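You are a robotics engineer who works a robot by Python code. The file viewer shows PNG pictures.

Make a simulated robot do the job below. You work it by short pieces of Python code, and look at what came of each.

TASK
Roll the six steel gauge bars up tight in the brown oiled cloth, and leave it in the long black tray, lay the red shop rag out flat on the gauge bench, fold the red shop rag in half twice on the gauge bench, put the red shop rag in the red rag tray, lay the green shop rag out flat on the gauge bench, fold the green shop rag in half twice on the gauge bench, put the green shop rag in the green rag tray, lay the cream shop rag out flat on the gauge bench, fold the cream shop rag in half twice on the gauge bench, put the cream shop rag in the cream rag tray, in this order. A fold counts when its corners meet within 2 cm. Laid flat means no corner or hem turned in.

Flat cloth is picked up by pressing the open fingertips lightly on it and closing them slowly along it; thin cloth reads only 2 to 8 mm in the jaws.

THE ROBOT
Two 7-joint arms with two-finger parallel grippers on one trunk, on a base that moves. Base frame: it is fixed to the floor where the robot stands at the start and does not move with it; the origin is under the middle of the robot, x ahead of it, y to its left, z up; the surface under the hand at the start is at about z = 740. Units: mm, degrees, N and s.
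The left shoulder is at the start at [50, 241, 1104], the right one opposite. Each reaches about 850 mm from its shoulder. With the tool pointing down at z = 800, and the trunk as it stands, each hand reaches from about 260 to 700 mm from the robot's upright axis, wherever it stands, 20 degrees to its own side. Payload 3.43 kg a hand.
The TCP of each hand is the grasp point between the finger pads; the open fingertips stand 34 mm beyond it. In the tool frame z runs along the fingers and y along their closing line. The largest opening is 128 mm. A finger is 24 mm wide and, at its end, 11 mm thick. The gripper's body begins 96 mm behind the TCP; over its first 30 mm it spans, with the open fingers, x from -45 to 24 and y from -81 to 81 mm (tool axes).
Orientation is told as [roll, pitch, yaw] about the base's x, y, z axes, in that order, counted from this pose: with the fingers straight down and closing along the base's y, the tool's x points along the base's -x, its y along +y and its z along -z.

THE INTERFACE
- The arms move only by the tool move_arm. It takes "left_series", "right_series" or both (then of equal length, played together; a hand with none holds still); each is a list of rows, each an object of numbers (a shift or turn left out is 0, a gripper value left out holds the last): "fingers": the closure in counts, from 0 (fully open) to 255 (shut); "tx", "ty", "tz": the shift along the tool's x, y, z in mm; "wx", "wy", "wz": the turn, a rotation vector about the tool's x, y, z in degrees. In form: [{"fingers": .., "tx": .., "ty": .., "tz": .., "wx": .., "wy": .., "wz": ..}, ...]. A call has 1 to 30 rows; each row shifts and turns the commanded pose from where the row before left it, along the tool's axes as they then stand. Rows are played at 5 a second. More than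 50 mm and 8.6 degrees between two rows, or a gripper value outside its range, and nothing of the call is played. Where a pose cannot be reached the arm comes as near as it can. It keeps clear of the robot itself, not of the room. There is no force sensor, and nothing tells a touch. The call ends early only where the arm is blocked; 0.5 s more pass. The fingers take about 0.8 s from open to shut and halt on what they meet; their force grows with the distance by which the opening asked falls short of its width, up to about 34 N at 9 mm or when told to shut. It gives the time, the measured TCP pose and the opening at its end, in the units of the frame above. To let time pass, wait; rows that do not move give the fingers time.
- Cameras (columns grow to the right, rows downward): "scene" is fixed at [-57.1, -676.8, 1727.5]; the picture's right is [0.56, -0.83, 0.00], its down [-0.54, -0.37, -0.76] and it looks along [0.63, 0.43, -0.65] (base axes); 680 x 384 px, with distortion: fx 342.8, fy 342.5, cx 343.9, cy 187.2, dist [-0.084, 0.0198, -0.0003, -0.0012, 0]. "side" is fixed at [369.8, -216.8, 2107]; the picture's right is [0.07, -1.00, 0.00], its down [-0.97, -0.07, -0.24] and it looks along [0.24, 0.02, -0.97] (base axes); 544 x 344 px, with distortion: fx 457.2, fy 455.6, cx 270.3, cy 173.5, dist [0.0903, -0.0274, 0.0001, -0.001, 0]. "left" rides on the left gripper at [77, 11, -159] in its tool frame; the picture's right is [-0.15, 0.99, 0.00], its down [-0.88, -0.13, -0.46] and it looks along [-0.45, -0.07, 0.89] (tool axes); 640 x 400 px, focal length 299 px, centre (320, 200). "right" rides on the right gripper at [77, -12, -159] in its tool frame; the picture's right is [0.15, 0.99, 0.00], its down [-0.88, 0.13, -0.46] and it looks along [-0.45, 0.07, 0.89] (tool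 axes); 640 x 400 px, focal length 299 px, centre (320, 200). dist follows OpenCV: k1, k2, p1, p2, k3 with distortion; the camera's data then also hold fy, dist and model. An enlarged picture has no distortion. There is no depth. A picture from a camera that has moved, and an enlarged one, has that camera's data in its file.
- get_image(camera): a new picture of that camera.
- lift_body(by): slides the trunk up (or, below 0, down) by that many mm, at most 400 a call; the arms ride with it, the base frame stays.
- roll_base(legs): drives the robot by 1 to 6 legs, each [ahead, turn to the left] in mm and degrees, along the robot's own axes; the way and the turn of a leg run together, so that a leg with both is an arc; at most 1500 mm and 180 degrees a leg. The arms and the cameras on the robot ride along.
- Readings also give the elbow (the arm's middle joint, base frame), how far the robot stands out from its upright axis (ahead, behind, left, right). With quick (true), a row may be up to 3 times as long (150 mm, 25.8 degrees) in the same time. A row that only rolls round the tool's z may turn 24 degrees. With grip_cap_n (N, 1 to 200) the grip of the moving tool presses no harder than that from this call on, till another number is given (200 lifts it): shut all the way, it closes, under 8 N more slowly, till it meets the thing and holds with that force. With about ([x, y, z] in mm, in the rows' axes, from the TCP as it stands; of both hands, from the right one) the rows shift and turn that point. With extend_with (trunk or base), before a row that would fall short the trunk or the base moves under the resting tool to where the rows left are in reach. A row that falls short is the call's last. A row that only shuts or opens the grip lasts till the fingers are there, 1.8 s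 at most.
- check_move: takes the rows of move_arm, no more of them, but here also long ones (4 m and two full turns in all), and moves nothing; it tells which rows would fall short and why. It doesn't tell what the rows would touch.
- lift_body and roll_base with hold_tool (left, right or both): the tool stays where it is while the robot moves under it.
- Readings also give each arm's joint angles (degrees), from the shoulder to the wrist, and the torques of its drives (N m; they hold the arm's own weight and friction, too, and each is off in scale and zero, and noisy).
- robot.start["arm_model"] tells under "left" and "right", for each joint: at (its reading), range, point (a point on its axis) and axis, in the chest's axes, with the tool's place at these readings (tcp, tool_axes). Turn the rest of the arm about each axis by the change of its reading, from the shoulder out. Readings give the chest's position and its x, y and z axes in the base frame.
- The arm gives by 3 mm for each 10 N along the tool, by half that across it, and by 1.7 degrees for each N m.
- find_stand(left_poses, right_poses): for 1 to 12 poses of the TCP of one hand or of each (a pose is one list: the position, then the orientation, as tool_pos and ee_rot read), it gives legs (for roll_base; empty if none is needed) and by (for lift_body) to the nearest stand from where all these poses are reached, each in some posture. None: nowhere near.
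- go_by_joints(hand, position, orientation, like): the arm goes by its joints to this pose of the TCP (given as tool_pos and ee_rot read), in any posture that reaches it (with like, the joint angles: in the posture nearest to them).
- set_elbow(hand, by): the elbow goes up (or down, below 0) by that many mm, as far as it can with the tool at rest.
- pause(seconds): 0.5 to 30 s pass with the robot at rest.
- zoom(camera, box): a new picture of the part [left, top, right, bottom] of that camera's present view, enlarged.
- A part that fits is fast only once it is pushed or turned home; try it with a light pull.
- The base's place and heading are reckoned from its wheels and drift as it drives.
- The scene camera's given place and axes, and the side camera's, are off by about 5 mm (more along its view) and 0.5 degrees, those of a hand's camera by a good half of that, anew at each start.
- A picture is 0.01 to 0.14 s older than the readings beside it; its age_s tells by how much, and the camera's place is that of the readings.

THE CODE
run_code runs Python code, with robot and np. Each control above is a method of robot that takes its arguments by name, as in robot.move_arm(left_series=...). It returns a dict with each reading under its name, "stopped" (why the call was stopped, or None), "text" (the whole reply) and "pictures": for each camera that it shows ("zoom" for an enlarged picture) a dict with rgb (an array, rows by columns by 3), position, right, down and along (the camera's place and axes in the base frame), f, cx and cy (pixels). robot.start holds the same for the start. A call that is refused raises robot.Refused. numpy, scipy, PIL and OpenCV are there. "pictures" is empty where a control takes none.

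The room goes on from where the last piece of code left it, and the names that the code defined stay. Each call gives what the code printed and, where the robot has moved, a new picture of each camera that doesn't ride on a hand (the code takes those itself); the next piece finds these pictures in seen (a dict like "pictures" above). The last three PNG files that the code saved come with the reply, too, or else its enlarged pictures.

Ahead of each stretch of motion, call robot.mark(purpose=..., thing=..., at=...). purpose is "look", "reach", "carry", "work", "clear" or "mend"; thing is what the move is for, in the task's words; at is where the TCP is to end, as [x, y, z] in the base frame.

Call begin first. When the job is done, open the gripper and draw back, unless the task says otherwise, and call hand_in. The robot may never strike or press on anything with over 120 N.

Request:
begin()

```text
The code runs in /workdir/runs/start0.
t: 0.0
left_tool_pos: [491.3, 131.2, 999.1]
left_ee_rot: [0.0, 0.2, 0.0]
left_grip_width: 127.8
left_joint angles: [89.3, 25.2, -64.5, 86.0, 87.6, -115.2, 60.2]
left_joint torques: [12.72, -0.28, 5.43, 1.35, 0.07, 0.04, 0.02]
left_elbow: [334.2, 360.4, 1110.0]
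right_tool_pos: [468.0, -391.4, 1000.5]
right_ee_rot: [-0.1, 0.1, 0.0]
right_grip_width: 127.9
right_joint angles: [88.7, 60.3, -63.7, 88.9, -91.2, 115.2, -151.8]
right_joint torques: [11.71, 2.4, 7.02, 0.14, 0.05, -0.16, -0.1]
right_elbow: [217.5, -499.1, 1111.1]
trunk travel left (down, up): [-275.0, 126.0]
robot x, y, heading: [0.5, -1.2, -0.0]
stands out: [538.0, 280.0, 429.0, 568.0]
chest position: [0.0, 0.4, 1103.9]
chest axes: [[1.0, 0.0, 0.0], [0.0, 1.0, 0.0], [0.0, 0.0, 1.0]]
at 0 s; pictures: scene, side
```

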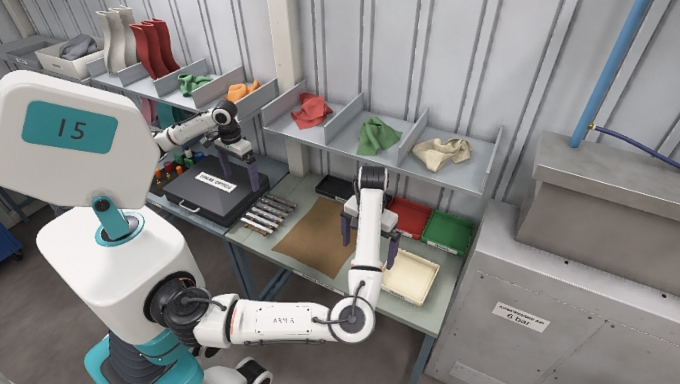

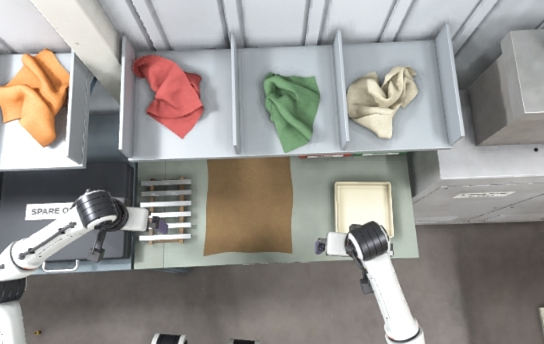

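```python
from PIL import Image
import json
print(robot.start.keys())
print(json.dumps(robot.start["arm_model"],default=str))
for c,p in robot.start['pictures'].items():
    print(c,{k:v for k,v in p.items() if k!='rgb'})
def save(p,name,scale=1):
    im=Image.fromarray(p['rgb'] if isinstance(p,dict) else p)
    if scale!=1: im=im.resize((int(im.width*scale),int(im.height*scale)),Image.LANCZOS)
    im.save(name)
r=robot.zoom(camera='side',box=[120,130,430,290]); z1=r['pictures']['zoom']; print(z1['rgb'].shape,{k:v for k,v in z1.items() if k!='rgb'})
r=robot.zoom(camera='scene',box=[210,150,500,340]); z2=r['pictures']['zoom']
r=robot.zoom(camera='scene',box=[250,70,510,210]); z3=r['pictures']['zoom']
print(r['text'])
```

```text
dict_keys(['stopped', 'text', 't', 'left_tool_pos', 'left_ee_rot', 'left_grip_width', 'left_joint angles', 'left_joint torques', 'left_elbow', 'right_tool_pos', 'right_ee_rot', 'right_grip_width', 'right_joint angles', 'right_joint torques', 'right_elbow', 'trunk travel left (down, up)', 'robot x, y, heading', 'stands out', 'chest position', 'chest axes', 'pictures', 'arm_model'])
{"left": {"at": [89.35, 25.18, -64.45, 86.0, 87.55, -115.17, 60.19], "range": [[-66.0, 170.0], [-23.0, 147.0], [-147.0, 147.0], [2.0, 144.0], [-164.0, 164.0], [-115.0, 115.0], [-172.0, 172.0]], "point": [[50.0, 176.7, 0.0], [50.0, 241.1, 0.0], [134.2, 280.7, -1.0], [338.3, 356.7, 5.3], [399.1, 291.0, 45.3], [491.1, 130.9, 132.1], [491.0, 130.9, 77.1]], "axis": [[0.0, -1.0, 0.0], [0.0114, 0.0, 0.9999], [-0.9049, -0.4255, 0.0103], [0.1732, -0.3902, -0.9043], [-0.4509, 0.7848, -0.4251], [-0.8674, -0.4976, 0.0014], [0.0013, 0.0005, 1.0]], "slides": [false, false, false, false, false, false, false], "tcp": [490.8, 130.8, -103.9], "tool_axes": [[-1.0, -0.0006, 0.0013], [-0.0006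, 1.0, -0.0005], [-0.0013, -0.0005, -1.0]]}, "right": {"at": [88.72, 60.3, -63.7, 88.95, -91.2, 115.16, -151.77], "range": [[-66.0, 170.0], [-23.0, 147.0], [-147.0, 147.0], [2.0, 144.0], [-164.0, 164.0], [-115.0, 115.0], [-172.0, 172.0]], "point": [[50.0, -176.8, 0.0], [50.0, -241.2, 0.0], [96.1, -321.9, -1.0], [219.3, -501.6, 5.1], [305.5, -478.0, 45.5], [468.2, -390.6, 132.3], [468.2, -390.6, 77.3]], "axis": [[0.0, -1.0, 0.0], [-0.0224, 0.0, -0.9997], [0.4953, -0.8687, -0.0111], [-0.3647, -0.2195, 0.9049], [0.7974, 0.4281, 0.4252], [-0.473, 0.8811, 0.0], [0.0001, 0.0, -1.0]], "slides": [false, false, false, false, false, false, false], "tcp": [468.2, -390.6, -103.7], "tool_axes": [[-1.0, -0.0001, -0.0001], [-0.0001, 1.0, 0.0], [0.0001, 0.0, -1.0]]}}
scene {'position': array([ -57.1, -676.8, 1727.5]), 'right': array([ 0.5625, -0.8268,  0.    ]), 'down': array([-0.5393, -0.3669, -0.758 ]), 'along': array([ 0.6267,  0.4264, -0.6523]), 'f': 342.8, 'cx': 343.9, 'cy': 187.2, 'fy': 342.5, 'dist': array([-0.084 ,  0.0198, -0.0003, -0.0012,  0.    ]), 'model': 'radial', 'age_s': 0.123}
right {'position': array([ 391.1, -401.5, 1158.4]), 'right': array([-1.458e-01,  9.893e-01,  2.000e-04]), 'down': array([0.8805, 0.1297, 0.456 ]), 'along': array([ 0.451 ,  0.0667, -0.89  ]), 'f': 299.4, 'cx': 320.0, 'cy': 200.0, 'age_s': 0.106}
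left {'position': array([ 413.9,  143. , 1159.1]), 'right': array([1.463e-01, 9.892e-01, 9.000e-04]), 'down': array([ 0.8818, -0.1309,  0.4531]), 'along': array([ 0.4484, -0.0655, -0.8915]), 'f': 299.4, 'cx': 320.0, 'cy': 200.0, 'age_s': 0.133}
side {'position': array([ 369.8, -216.8, 2107. ]), 'right': array([ 0.0697, -0.9976,  0.    ]), 'down': array([-0.9683, -0.0676, -0.2404]), 'along': array([ 0.2399,  0.0168, -0.9707]), 'f': 457.2, 'cx': 270.3, 'cy': 173.5, 'fy': 455.6, 'dist': array([ 0.0903, -0.0274,  0.0001, -0.001 ,  0.    ]), 'model': 'radial', 'age_s': 0.107}
(346, 544, 3) {'position': array([ 369.8, -216.8, 2107. ]), 'right': array([ 0.0697, -0.9976,  0.    ]), 'down': array([-0.9683, -0.0676, -0.2404]), 'along': array([ 0.2399,  0.0168, -0.9707]), 'f': 810.5, 'cx': 263.5, 'cy': 108.3, 'age_s': 0.107}
2.55 times; it has an f, cx and cy of its own
at 0 s; pictures: 002_zoom.png, 003_zoom.png, 004_zoom.png
```

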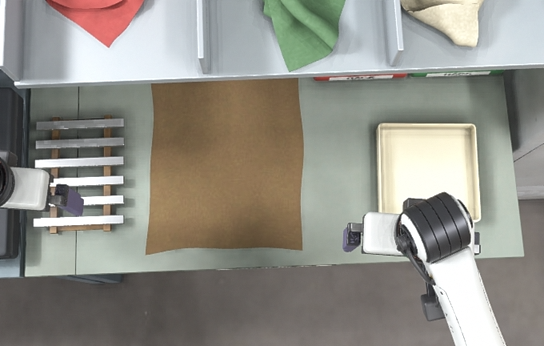

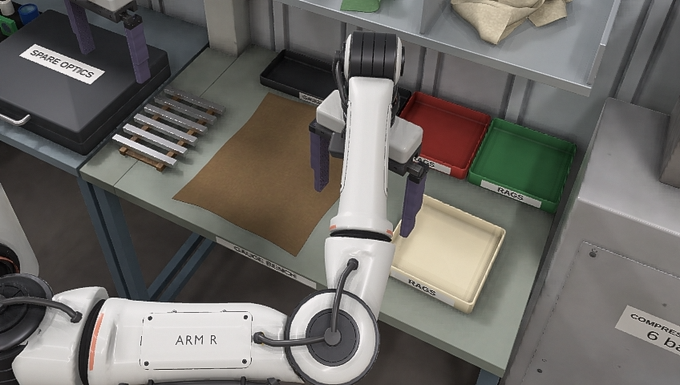

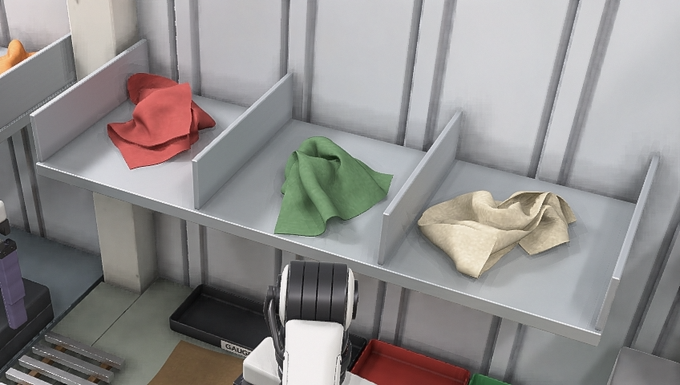

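```python
L0=robot.get_image(camera='left')['pictures']['left']; R0=robot.get_image(camera='right')['pictures']['right']
save(L0,'l.png',2); save(R0,'r.png',2)
r=robot.zoom(camera='side',box=[125,170,235,260]); z4=r['pictures']['zoom']; save(z4,'z.png',2)
```

```text
at 0 s; pictures: l.png, r.png, z.png
```

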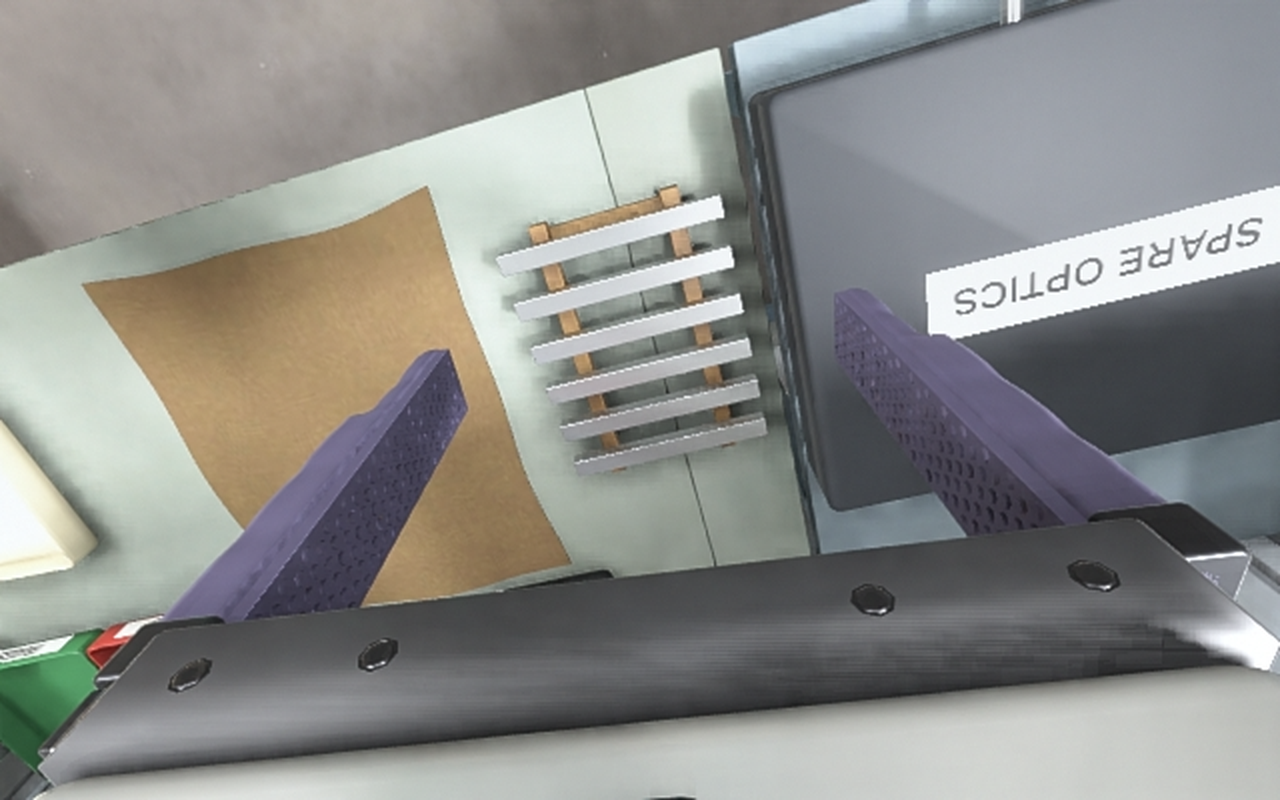

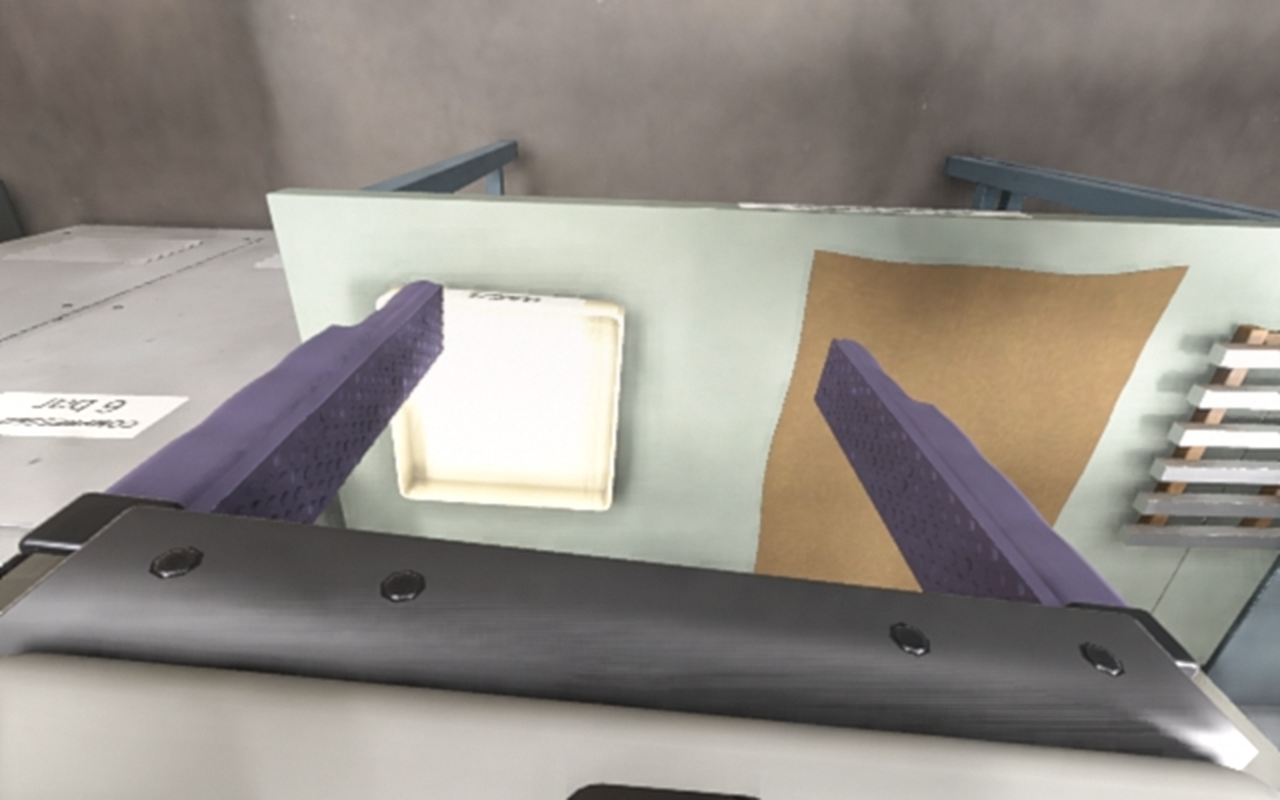

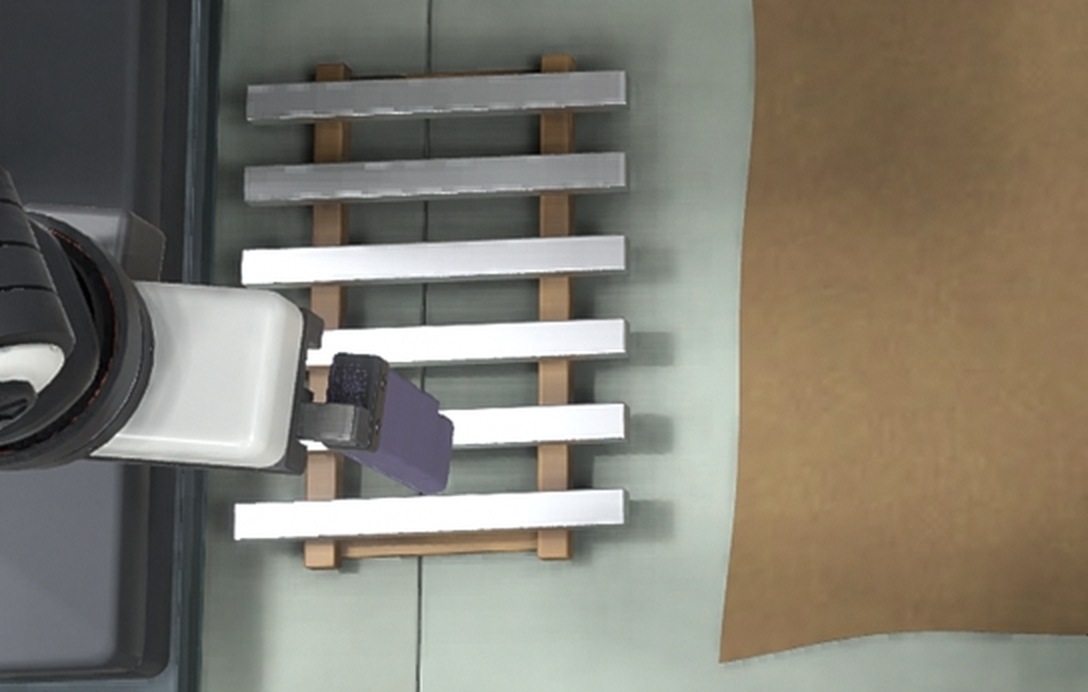

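```python
import cv2
from scipy.spatial.transform import Rotation as Rot
np.set_printoptions(precision=1,suppress=True,linewidth=160)
def ray(p,u,v):
    fy=p.get('fy',p['f'])
    if 'dist' in p:
        K=np.array([[p['f'],0,p['cx']],[0,fy,p['cy']],[0,0,1]])
        x,y=cv2.undistortPoints(np.array([[[u,v]]],float),K,np.array(p['dist'],float))[0,0]
    else: x,y=(u-p['cx'])/p['f'],(v-p['cy'])/fy
    d=x*np.array(p['right'])+y*np.array(p['down'])+np.array(p['along'])
    return np.array(p['position'],float),d/np.linalg.norm(d)
def onz(p,u,v,z):
    o,d=ray(p,u,v); return o+d*(z-o[2])/d[2]
def tri(*obs):
    A=np.zeros((3,3));b=np.zeros(3);rs=[]
    for p,u,v in obs:
        o,d=ray(p,u,v);M=np.eye(3)-np.outer(d,d);A+=M;b+=M@o;rs.append((o,M))
    X=np.linalg.solve(A,b)
    return X,np.array([np.linalg.norm(M@(X-o)) for o,M in rs])
def proj(p,X):
    X=np.array(X,float)-p['position']
    c=np.array([X@p['right'],X@p['down'],X@p['along']]);x,y=c[0]/c[2],c[1]/c[2]
    if 'dist' in p:
        k1,k2,p1,p2,k3=p['dist'];r2=x*x+y*y;s=1+k1*r2+k2*r2*r2+k3*r2**3
        x,y=x*s+2*p1*x*y+p2*(r2+2*x*x),y*s+p1*(r2+2*y*y)+2*p2*x*y
    return np.array([p['f']*x+p['cx'],p.get('fy',p['f'])*y+p['cy']])
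print('cloth near left',tri((L0,428/2,185/2),(R0,1189/2,266/2),(z1,146,254),(z2,173,198)))
print('cloth near right',tri((L0,82/2,284/2),(R0,815/2,250/2),(z1,302,250),(z2,295,255)))
print('cloth far left',tri((L0,571/2,564/2),(z2,268,94)))
print('LR only',tri((L0,428/2,185/2),(R0,1189/2,266/2)),tri((L0,82/2,284/2),(R0,815/2,250/2)))
for n,p,u,v in [('L',L0,214,92.5),('R',R0,594.5,133),('side',z1,146,254),('scene',z2,173,198),('L',L0,41,142),('R',R0,407.5,125),('side',z1,302,250),('scene',z2,295,255)]:
    print(n,onz(p,u,v,740))
print('bench near left',onz(L0,360,23.5,740),onz(z1,25,276,740),'near right',onz(R0,134,97,740),onz(z1,523,256,740))
print('bar1 R end',tri((L0,497/2,258/2),(R0,1214/2,345/2),(z4,625/2,490/2)))
print('bar1 ends',onz(L0,497/2,258/2,775),onz(L0,722/2,196/2,775))
```

```text
cloth near left (array([445.5,  -9.4, 741.7]), array([6.1, 5.4, 6.4, 5.1]))
cloth near right (array([ 472.1, -270. ,  742.5]), array([3.6, 4. , 4.8, 4.2]))
cloth far left (array([785.7,  23.7, 733. ]), array([1.3, 1.3]))
LR only (array([443.7,  -3.3, 740.4]), array([1.9, 1.9])) (array([ 471.7, -267. ,  740.9]), array([2.5, 2.5]))
L [445.7  -3.5 740. ]
R [441.8  -3.  740. ]
side [444.9 -15.5 740. ]
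scene [451.3  -9.9 740. ]
L [ 474.3 -268.3  740. ]
R [ 469.4 -266.8  740. ]
side [ 469.6 -274.   740. ]
scene [ 478.1 -268.9  740. ]
bench near left [395.1 195.  740. ] [395.3 180.2 740. ] near right [ 486.5 -638.3  740. ] [ 485.4 -641.1  740. ]
bar1 R end (array([497.6,  30.9, 753.9]), array([2.4, 7.1, 8.6]))
bar1 ends [492.5  38.9 775. ] [475.6 185.1 775. ]
at 0 s; pictures: none, as the robot has not moved
```

```python
def zoom(cam,box,name=None,scale=2):
    p=robot.zoom(camera=cam,box=[int(b) for b in box])['pictures']['zoom']
    if name: save(p,name,scale)
    return p
za=zoom('scene',[232,188,302,243],'a.png',2)
zb=zoom('left',[235,80,395,245],'b.png',2)
zc=zoom('right',[545,150,640,285],'c.png',2)
for z in (za,zb,zc): print(z['rgb'].shape,z['f'],z['cx'],z['cy'])
```

```text
(385, 680, 3) 2371.0 875.6 -5.7
(400, 640, 3) 725.8 332.1 290.9
(400, 640, 3) 887.0 -308.1 148.1
at 0 s; pictures: a.png, b.png, c.png
```

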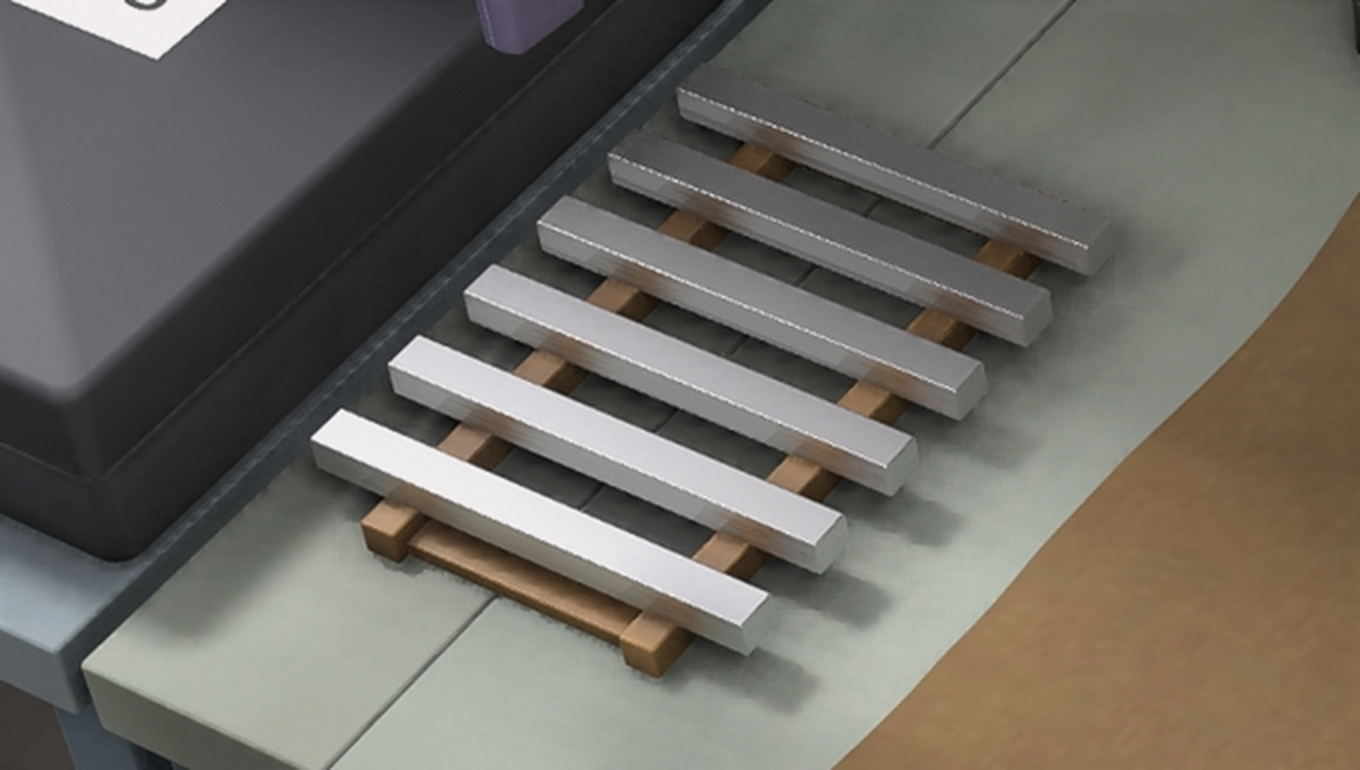

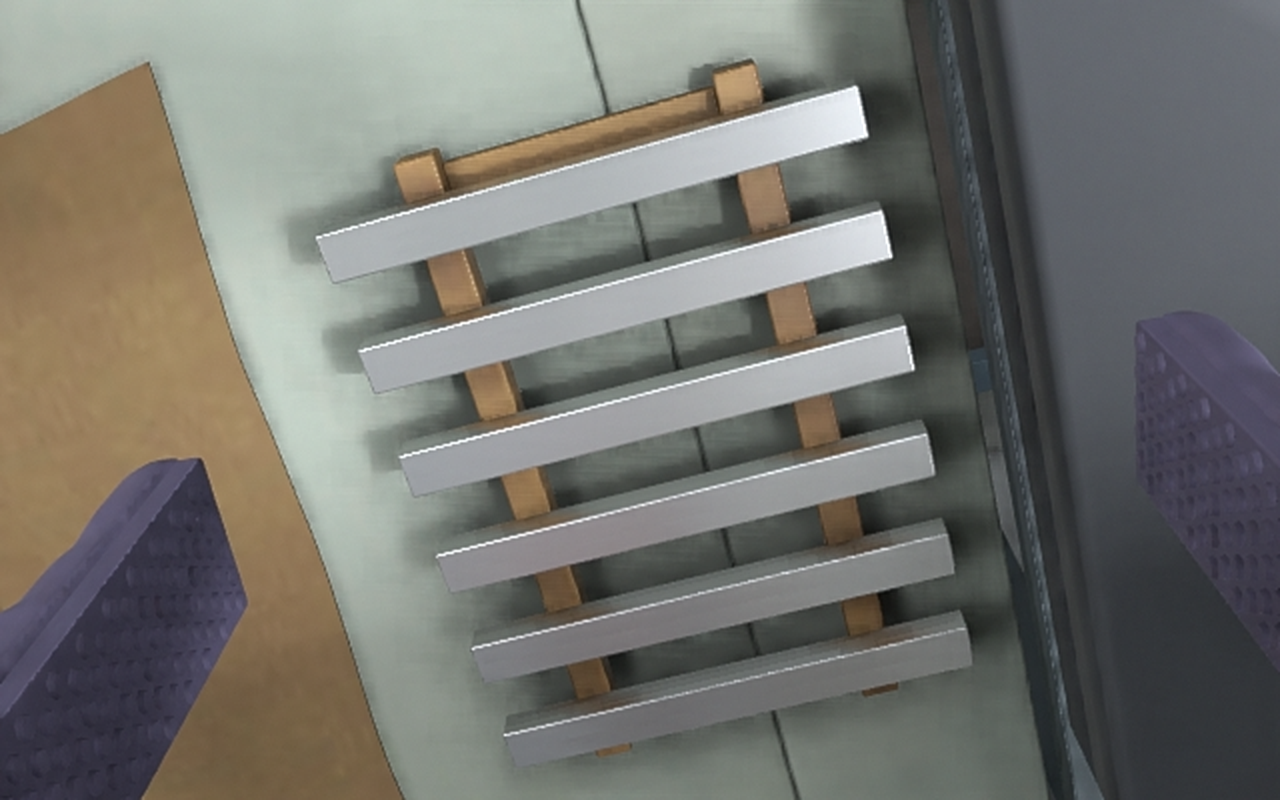

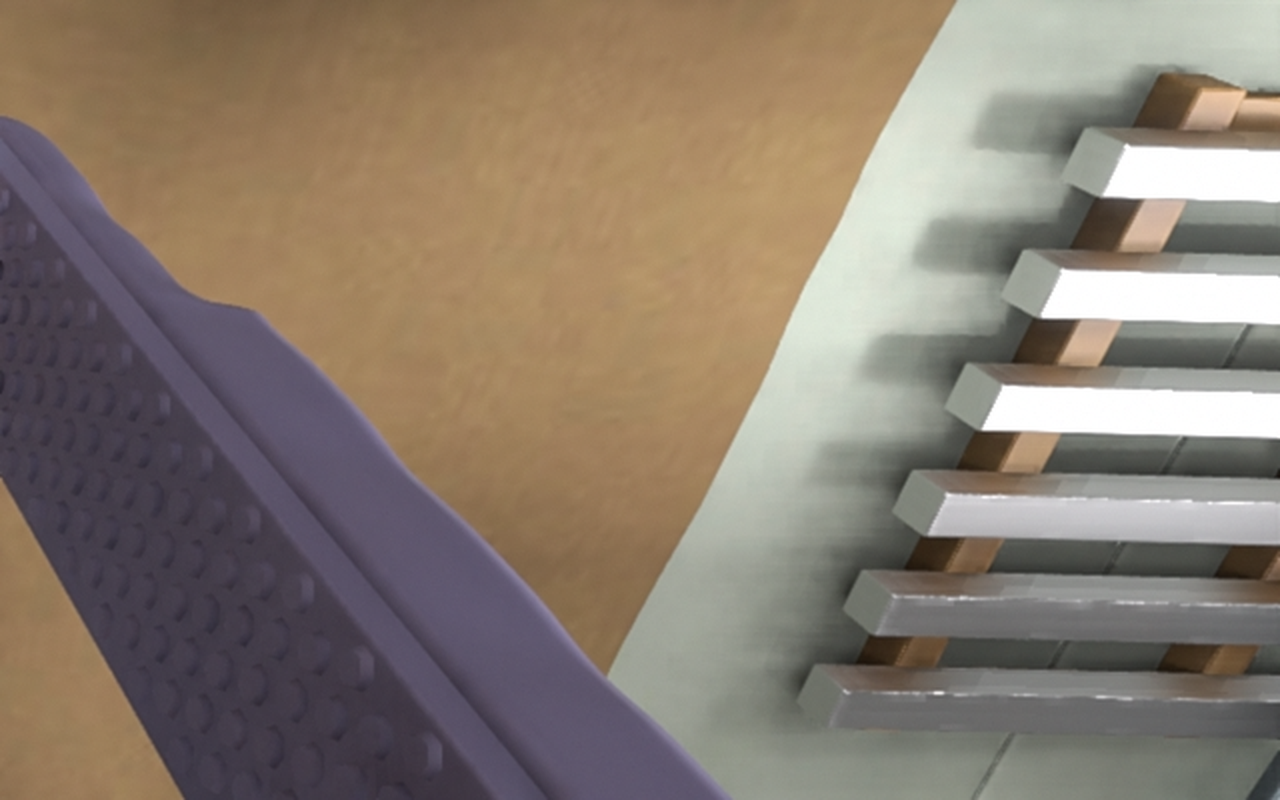

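```python
from scipy.optimize import least_squares
R_ref=np.diag([-1.,1,-1])
def Rtool(rpy): return Rot.from_euler('xyz',rpy,degrees=True).as_matrix()@R_ref
S=robot.start
for h,p in (('left',L0),('right',R0)):
    Rt=Rtool(S[h+'_ee_rot']);t=np.array(S[h+'_tool_pos'])
    print(h,'cam in tool',Rt.T@(p['position']-t))
    for sx in(1,-1):
        for sy in (1,-1): print('  ',sx,sy,2*proj(p,t+Rt@[12*sx,64*sy,34]))
obs={}
def add(cam,p,d,s=2):
    for k,(u,v) in d.items(): obs.setdefault(k,[]).append((cam,p,u/s,v/s))
add('scene',za,{'1LN':(311,438),'1LF':(341,408),'1RN':(745,623),'1RF':(769,591),'1B':(747,655),'2LN':(388,364),'2LF':(418,335),'2RN':(817,543),'2RF':(841,512),'3LN':(464,292),'3LF':(493,264),'3RN':(887,467),'3RF':(911,436),'4LN':(537,222),'4LF':(566,195),'4RN':(956,391),'4RF':(980,362),'5LN':(608,154),'5RN':(1024,318),'5RF':(1047,289),'6LN':(677,88),'6RN':(1089,247),'6RF':(1112,219)})
add('left',zb,{'1RN':(317,238),'1RF':(334,283),'1LN':(858,86),'1LF':(869,137),'2RN':(360,352),'2RF':(377,394),'2LN':(883,209),'2LF':(893,258),'3RN':(400,458),'3RF':(416,497),'3LN':(906,325),'3LF':(915,370),'4RN':(437,557),'4RF':(452,593),'4LN':(928,432),'4LF':(936,474),'5RN':(473,649),'5RF':(486,683),'5LN':(948,533),'6RN':(505,736),'6RF':(518,768),'6LN':(967,627),'6LF':(973,664),'cNL':(149,62)})
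add('right',zc,{'1RN':(1127,144),'1RF':(1103,197),'1B':(1086,127),'2RN':(1062,270),'2RF':(1038,319),'3RN':(1002,387),'3RF':(979,431),'4RN':(946,494),'4RF':(926,537),'5RN':(894,595),'5RF':(874,635),'6RN':(846,690),'6RF':(828,727)})
add('side',z4,{'1LN':(235,540),'1LF':(234,505),'1RN':(624,522),'1RF':(623,489),'3RN':(625,352),'3RF':(624,319),'4LN':(243,284),'4LF':(242,250),'4RN':(625,268),'4RF':(624,235),'6LN':(248,119),'6LF':(247,86),'6RN':(626,103),'6RF':(625,71),'cNL':(720,662)})
add('right',R0,{'cNL':(1189,266),'cNR':(815,250),'bNR':(267,194)})
add('left',L0,{'cNR':(82,284),'cFL':(571,564),'bNL':(720,47)})
add('side',z1,{'cNR':(302.5,250),'bNR':(523.5,256)},1)
add('scene',z2,{'cNL':(173,198),'cNR':(295,255),'cFL':(268,94),'bNR':(502,376)},1)
add('scene',za,{'bNL':(82,662)})
zd=zoom('side',[110,20,290,170],'a.png',2)
ze=zoom('side',[280,20,470,170],'b.png',2)
zf=zoom('scene',[305,165,485,265],'c.png',2)
```

```text
left cam in tool [  78.    11.8 -159.7]
   1 1 [823.8 288.1]
   1 -1 [450.4 341. ]
   -1 1 [824.3 354.2]
   -1 -1 [469.4 402. ]
right cam in tool [  77.2  -10.4 -157.7]
   1 1 [826.2 339.1]
   1 -1 [448.2 286.1]
   -1 1 [807.1 400.7]
   -1 -1 [448.2 353.1]
at 0 s; pictures: a.png, b.png, c.png
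```

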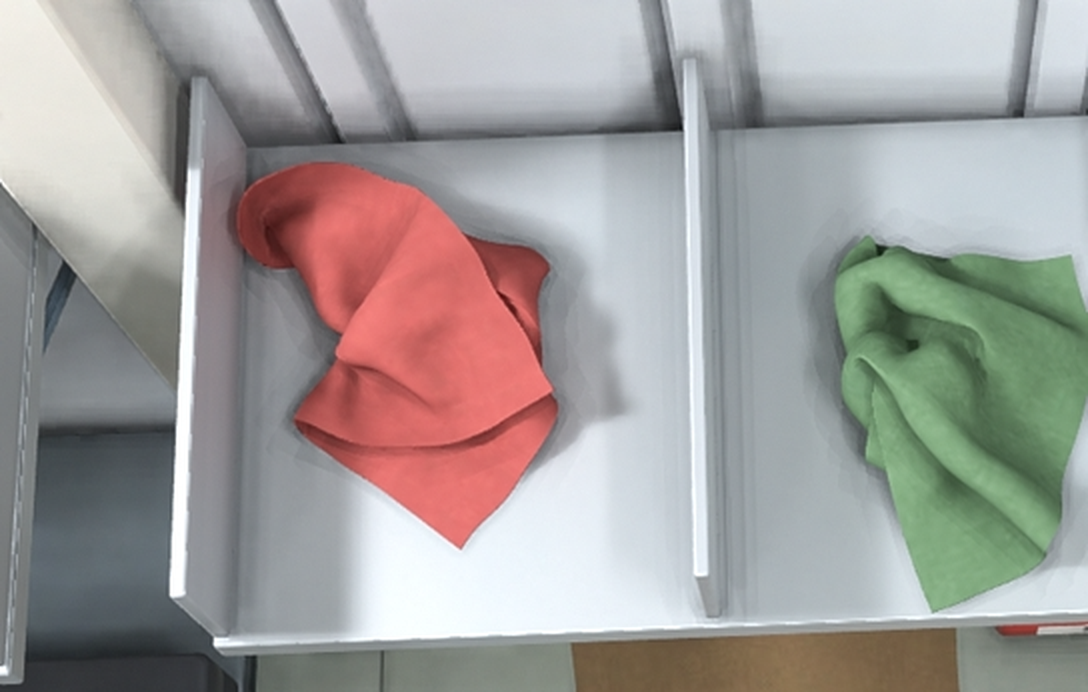

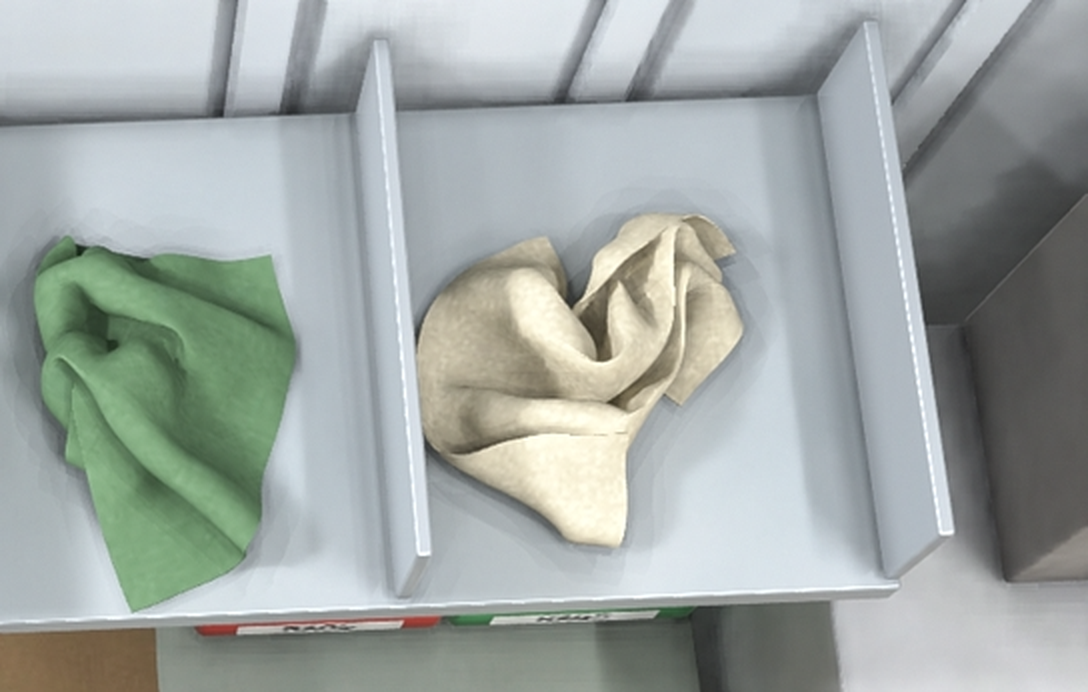

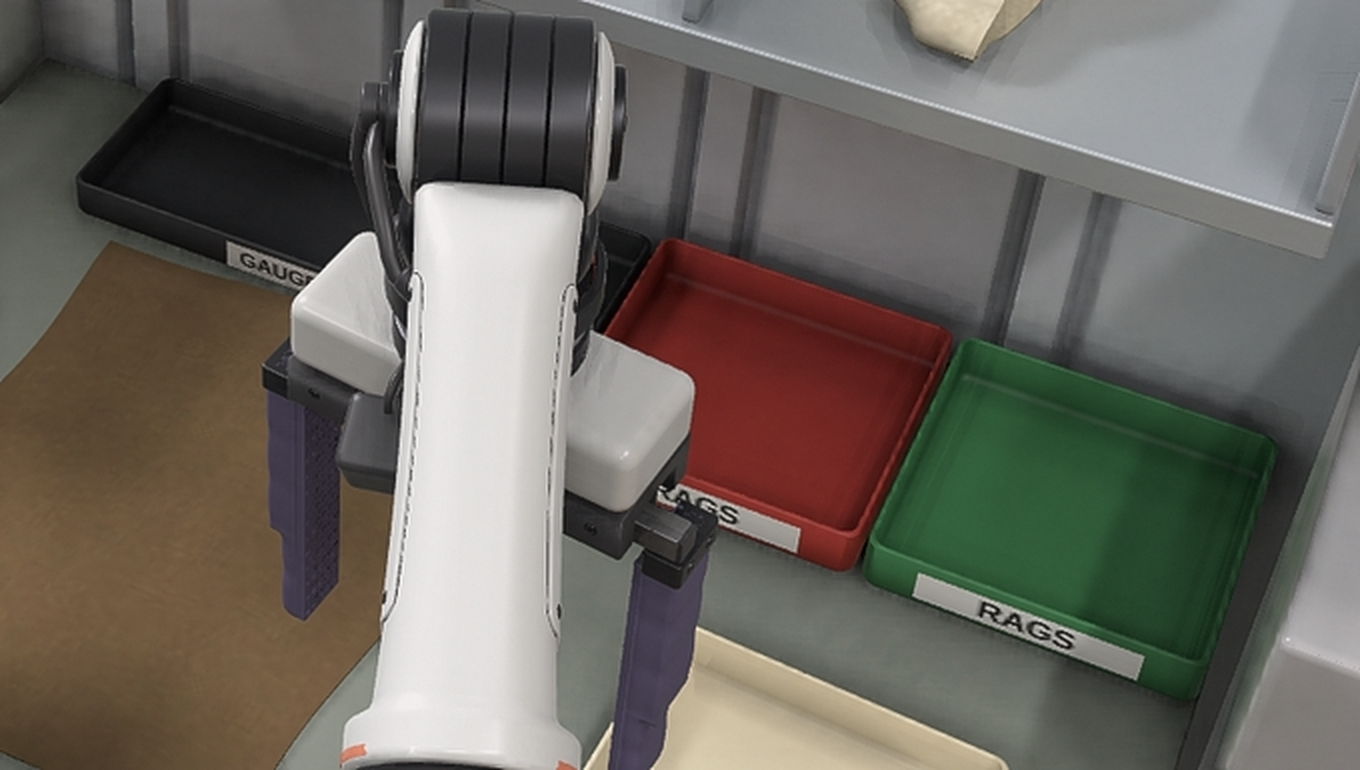

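```python
add('side',zd,{'sFL':(217,643),'d1F':(178,596),'d2F':(701,574),'d2B':(691,58),'d1B':(199,77),'redN':(461,548),'grnN':(932,611)})
add('side',ze,{'d3F':(424,553),'d3B':(381,40),'d4B':(870,21),'sFR':(898,586),'crmN':(620,547),'grnFR':(271,256)})
add('scene',z3,{'sFL':(37,165),'d1F':(31,116),'d1B':(145,40),'d2F':(196,159),'d2B':(290,74),'d3F':(385,213),'d3B':(460,112),'d4B':(657,154),'sFR':(600,334),'redN':(130,168),'grnN':(274,233),'grnFR':(393,176),'crmN':(476,278)},1)
cams=['scene','side','left','right']
COR={c:np.zeros(6) for c in cams}   # in camera axes: shift mm, rotvec deg
def corr(p,c):
    B=np.array([p['right'],p['down'],p['along']]).T
    U,_,Vt=np.linalg.svd(B);B=U@Vt
    B2=B@Rot.from_rotvec(c[3:],degrees=True).as_matrix()
    q=dict(p);q['position']=np.array(p['position'])+B@c[:3];q['right'],q['down'],q['along']=B2.T;return q
keys=[k for k in obs if len(obs[k])>1]
X0=np.array([tri(*[(p,u,v) for c,p,u,v in obs[k]])[0] for k in keys])
# fingertip pad corners seen by the hand cameras
tips=[('left',L0,(12,1),(834,293)),('left',L0,(12,-1),(448,349)),('left',L0,(-12,1),(836,349)),('left',L0,(-12,-1),(467,408))]
def res(x):
    C={c:x[6*i:6*i+6] for i,c in enumerate(cams)};X=x[24:].reshape(-1,3);r=[]
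    for c in cams:
        s=[5,5,10,.5,.5,.5] if c in('scene','side') else [3,3,4,.3,.3,.3]
        r+=list(C[c]/s)
    for k,P in zip(keys,X):
        for c,p,u,v in obs[k]:
            r+=list((proj(corr(p,C[c]),P)-[u,v])/(1.0))
        if k in('cNL','cNR','cFL'): r.append((P[2]-741)/2)
        if k in('bNL','bNR'): r.append((P[2]-740)/2)
    return np.array(r)
sol=least_squares(res,np.r_[np.zeros(24),X0.ravel()],loss='soft_l1')
for i,c in enumerate(cams): COR[c]=sol.x[6*i:6*i+6]; print(c,np.round(COR[c],2).tolist())
print('rms',np.sqrt(np.mean(sol.fun**2)))
PT=dict(zip(keys,sol.x[24:].reshape(-1,3)))
d=PT['bNL']-PT['bNR']; TH=np.degrees(np.arctan2(-d[0],d[1])); print('bench angle',TH)
Rb=Rot.from_euler('z',TH,degrees=True).as_matrix()
for k in sorted(PT): print(k,PT[k],Rb.T@PT[k])
```

```text
scene [0.53, -2.28, 1.2, -0.12, -0.34, -0.14]
side [-3.28, 0.46, -14.72, 0.23, -0.24, -0.18]
left [-1.66, -0.83, 0.97, 0.1, -0.06, 0.09]
right [0.17, 0.24, 1.36, -0.1, -0.03, 0.2]
rms 0.5031775999269894
bench angle 6.324184508765692
1B [492.3  33.9 753.5] [493.  -20.6 753.5]
1LF [488.7 185.1 763.8] [506.1 130.1 763.8]
1LN [475.5 183.1 763.9] [492.8 129.6 763.9]
1RF [505.7  36.2 765. ] [506.6 -19.8 765. ]
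1RN [492.9  34.4 764.7] [493.7 -20.1 764.7]
2LF [521.7 188.7 763.6] [539.3 130.1 763.6]
2LN [508.2 187.  763.8] [525.7 129.9 763.8]
2RF [539.   40.2 764.4] [540.1 -19.4 764.4]
2RN [526.   38.2 764.5] [527.  -20.  764.5]
3LF [554.6 192.4 763.7] [572.4 130.1 763.7]
3LN [541.3 190.8 763.7] [559.  130.  763.7]
3RF [571.8  43.9 764.2] [573.2 -19.4 764.2]
3RN [558.8  42.  764.4] [560.  -19.8 764.4]
4LF [587.7 196.4 763.3] [605.8 130.5 763.3]
4LN [574.3 194.7 763.5] [592.2 130.2 763.5]
4RF [604.6  47.6 764.4] [606.2 -19.3 764.4]
4RN [591.6  45.7 764.4] [593.1 -19.7 764.4]
5LN [607.2 198.5 763.8] [625.3 130.4 763.8]
5RF [637.6  51.4 764.3] [639.4 -19.2 764.3]
5RN [624.7  49.7 764.1] [626.3 -19.4 764.1]
6LF [653.3 203.6 764.5] [671.7 130.4 764.5]
6LN [640.2 202.2 763.8] [658.6 130.4 763.8]
6RF [670.3  55.1 764.6] [672.3 -19.1 764.6]
6RN [657.3  53.2 764.6] [659.2 -19.5 764.6]
bNL [394.7 192.6 739.6] [413.5 148.  739.6]
bNR [ 486.7 -638.   738.9] [ 413.5 -687.7  738.9]
cFL [774.8  24.4 741.1] [772.8 -61.1 741.1]
cNL [444.3  -4.7 741.5] [441.  -53.6 741.5]
cNR [ 471.6 -266.8  741.9] [ 439.4 -317.1  741.9]
crmN [ 714.6 -457.5 1130. ] [ 659.9 -533.4 1130. ]
d1B [ 893.4  155.9 1189.7] [ 905.1   56.6 1189.7]
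d1F [ 628.4  125.7 1190.1] [ 638.5   55.7 1190.1]
d2B [ 920.9  -83.3 1189.2] [ 906.1 -184.2 1189.2]
d2F [ 656.3 -114.2 1193.3] [ 639.7 -185.8 1193.3]
d3B [ 947.7 -323.5 1190.4] [ 906.3 -425.9 1190.4]
d3F [ 683.4 -352.8 1193. ] [ 640.4 -426.  1193. ]
d4B [ 972.7 -561.8 1195.1] [ 904.8 -665.6 1195.1]
grnFR [ 861.5 -279.8 1123.4] [ 825.5 -373.  1123.4]
grnN [ 667.1 -221.3 1123.2] [ 638.7 -293.4 1123.2]
redN [ 681.8   13.4 1124.9] [ 679.2  -61.8 1124.9]
sFL [ 626.4  129.1 1117.7] [ 636.8   59.3 1117.7]
sFR [ 707.6 -596.8 1122.7] [ 637.5 -671.2 1122.7]
at 0 s; pictures: none, as the robot has not moved
```

```python
def C(p,cam): return corr(p,COR[cam])
def B(X): return Rb.T@np.array(X,float)
def W(X): return Rb@np.array(X,float)
def onplane(p,u,v,axis,val):
    o,d=ray(p,u,v);o=B(o);d=B(d);return o+d*(val-o[axis])/d[axis]
f=C(zf,'scene')
print('shelf top/bottom',onplane(f,1334/2,226/2,0,637),onplane(f,1325/2,258/2,0,637))
print('wall foot',onplane(f,50/2,60/2,2,740))
print('black near-left bottom',onplane(f,80/2,211/2,2,740))
print('red near right bottom',onplane(f,853/2,570/2,2,740),'green near-left',onplane(f,866/2,582/2,2,740),'near right',onplane(f,1194/2,700/2,2,740))
for n,u,v in [('blk NL',77,178),('blk FL',170,77),('blk FR',655,237),('red FL',665,237),('red FR',952,329),('red NR',857,538),('grn NL',866,545),('grn FL',966,337),('grn FR',1278,439),('grn NR',1203,667)]:
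    print(n,onplane(f,u/2,v/2,2,768))
s=C(z1,'side')
for n,u,v in [('crm FL',376,123),('crm FR',477,124),('crm NR',482,220)]: print(n,onplane(s,u,v,2,768))
print('cloth near hem',[onplane(s,u,v,2,741) for u,v in [(146,254),(185,249),(225,247),(265,248),(302,250)]])
print('case',tri((C(za,'scene'),65/2,388/2),(C(L0,'left'),772/2,98/2)))
sd=C(robot.start['pictures']['side'],'side')
print('wheels',onz(sd,170,334,150),onz(sd,245,339,100))
zg=zoom('scene',[60,230,330,384],'a.png',2)
zh=zoom('side',[40,170,200,290],'b.png',2)
zi=zoom('scene',[150,85,290,215],'c.png',2)
```

```text
shelf top/bottom [ 637.  -672.9 1123. ] [ 637.  -673.7 1107.9]
wall foot [902.3  61.6 740. ]
black near-left bottom [790.2 -30.1 740. ]
red near right bottom [ 742.4 -516.3  740. ] green near-left [ 738.  -524.5  740. ] near right [ 742.  -686.4  740. ]
blk NL [787.7 -31.5 768. ]
blk FL [893.2 -31.8 768. ]
blk FR [ 897.4 -343.9  768. ]
red FL [ 900.1 -348.8  768. ]
red FR [ 904.2 -512.6  768. ]
red NR [ 738.3 -515.6  768. ]
grn NL [ 736.1 -520.9  768. ]
grn FL [ 901.7 -521.1  768. ]
grn FR [ 904.5 -684.6  768. ]
grn NR [ 738.6 -685.   768. ]
crm FL [ 647.4 -452.5  768. ]
crm FR [ 639.2 -625.1  768. ]
crm NR [ 475.6 -616.8  768. ]
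cloth near hem [array([442.4, -54.4, 741. ]), array([ 448.3, -120. ,  741. ]), array([ 449.2, -187.4,  741. ]), array([ 445. , -254.7,  741. ]), array([ 439.4, -316.7,  741. ])]
case (array([424.1, 208.7, 812.4]), array([0.2, 0.2]))
wheels [163.1 182.8 150. ] [ 159.3 -117.8  100. ]
at 0 s; pictures: a.png, b.png, c.png
```

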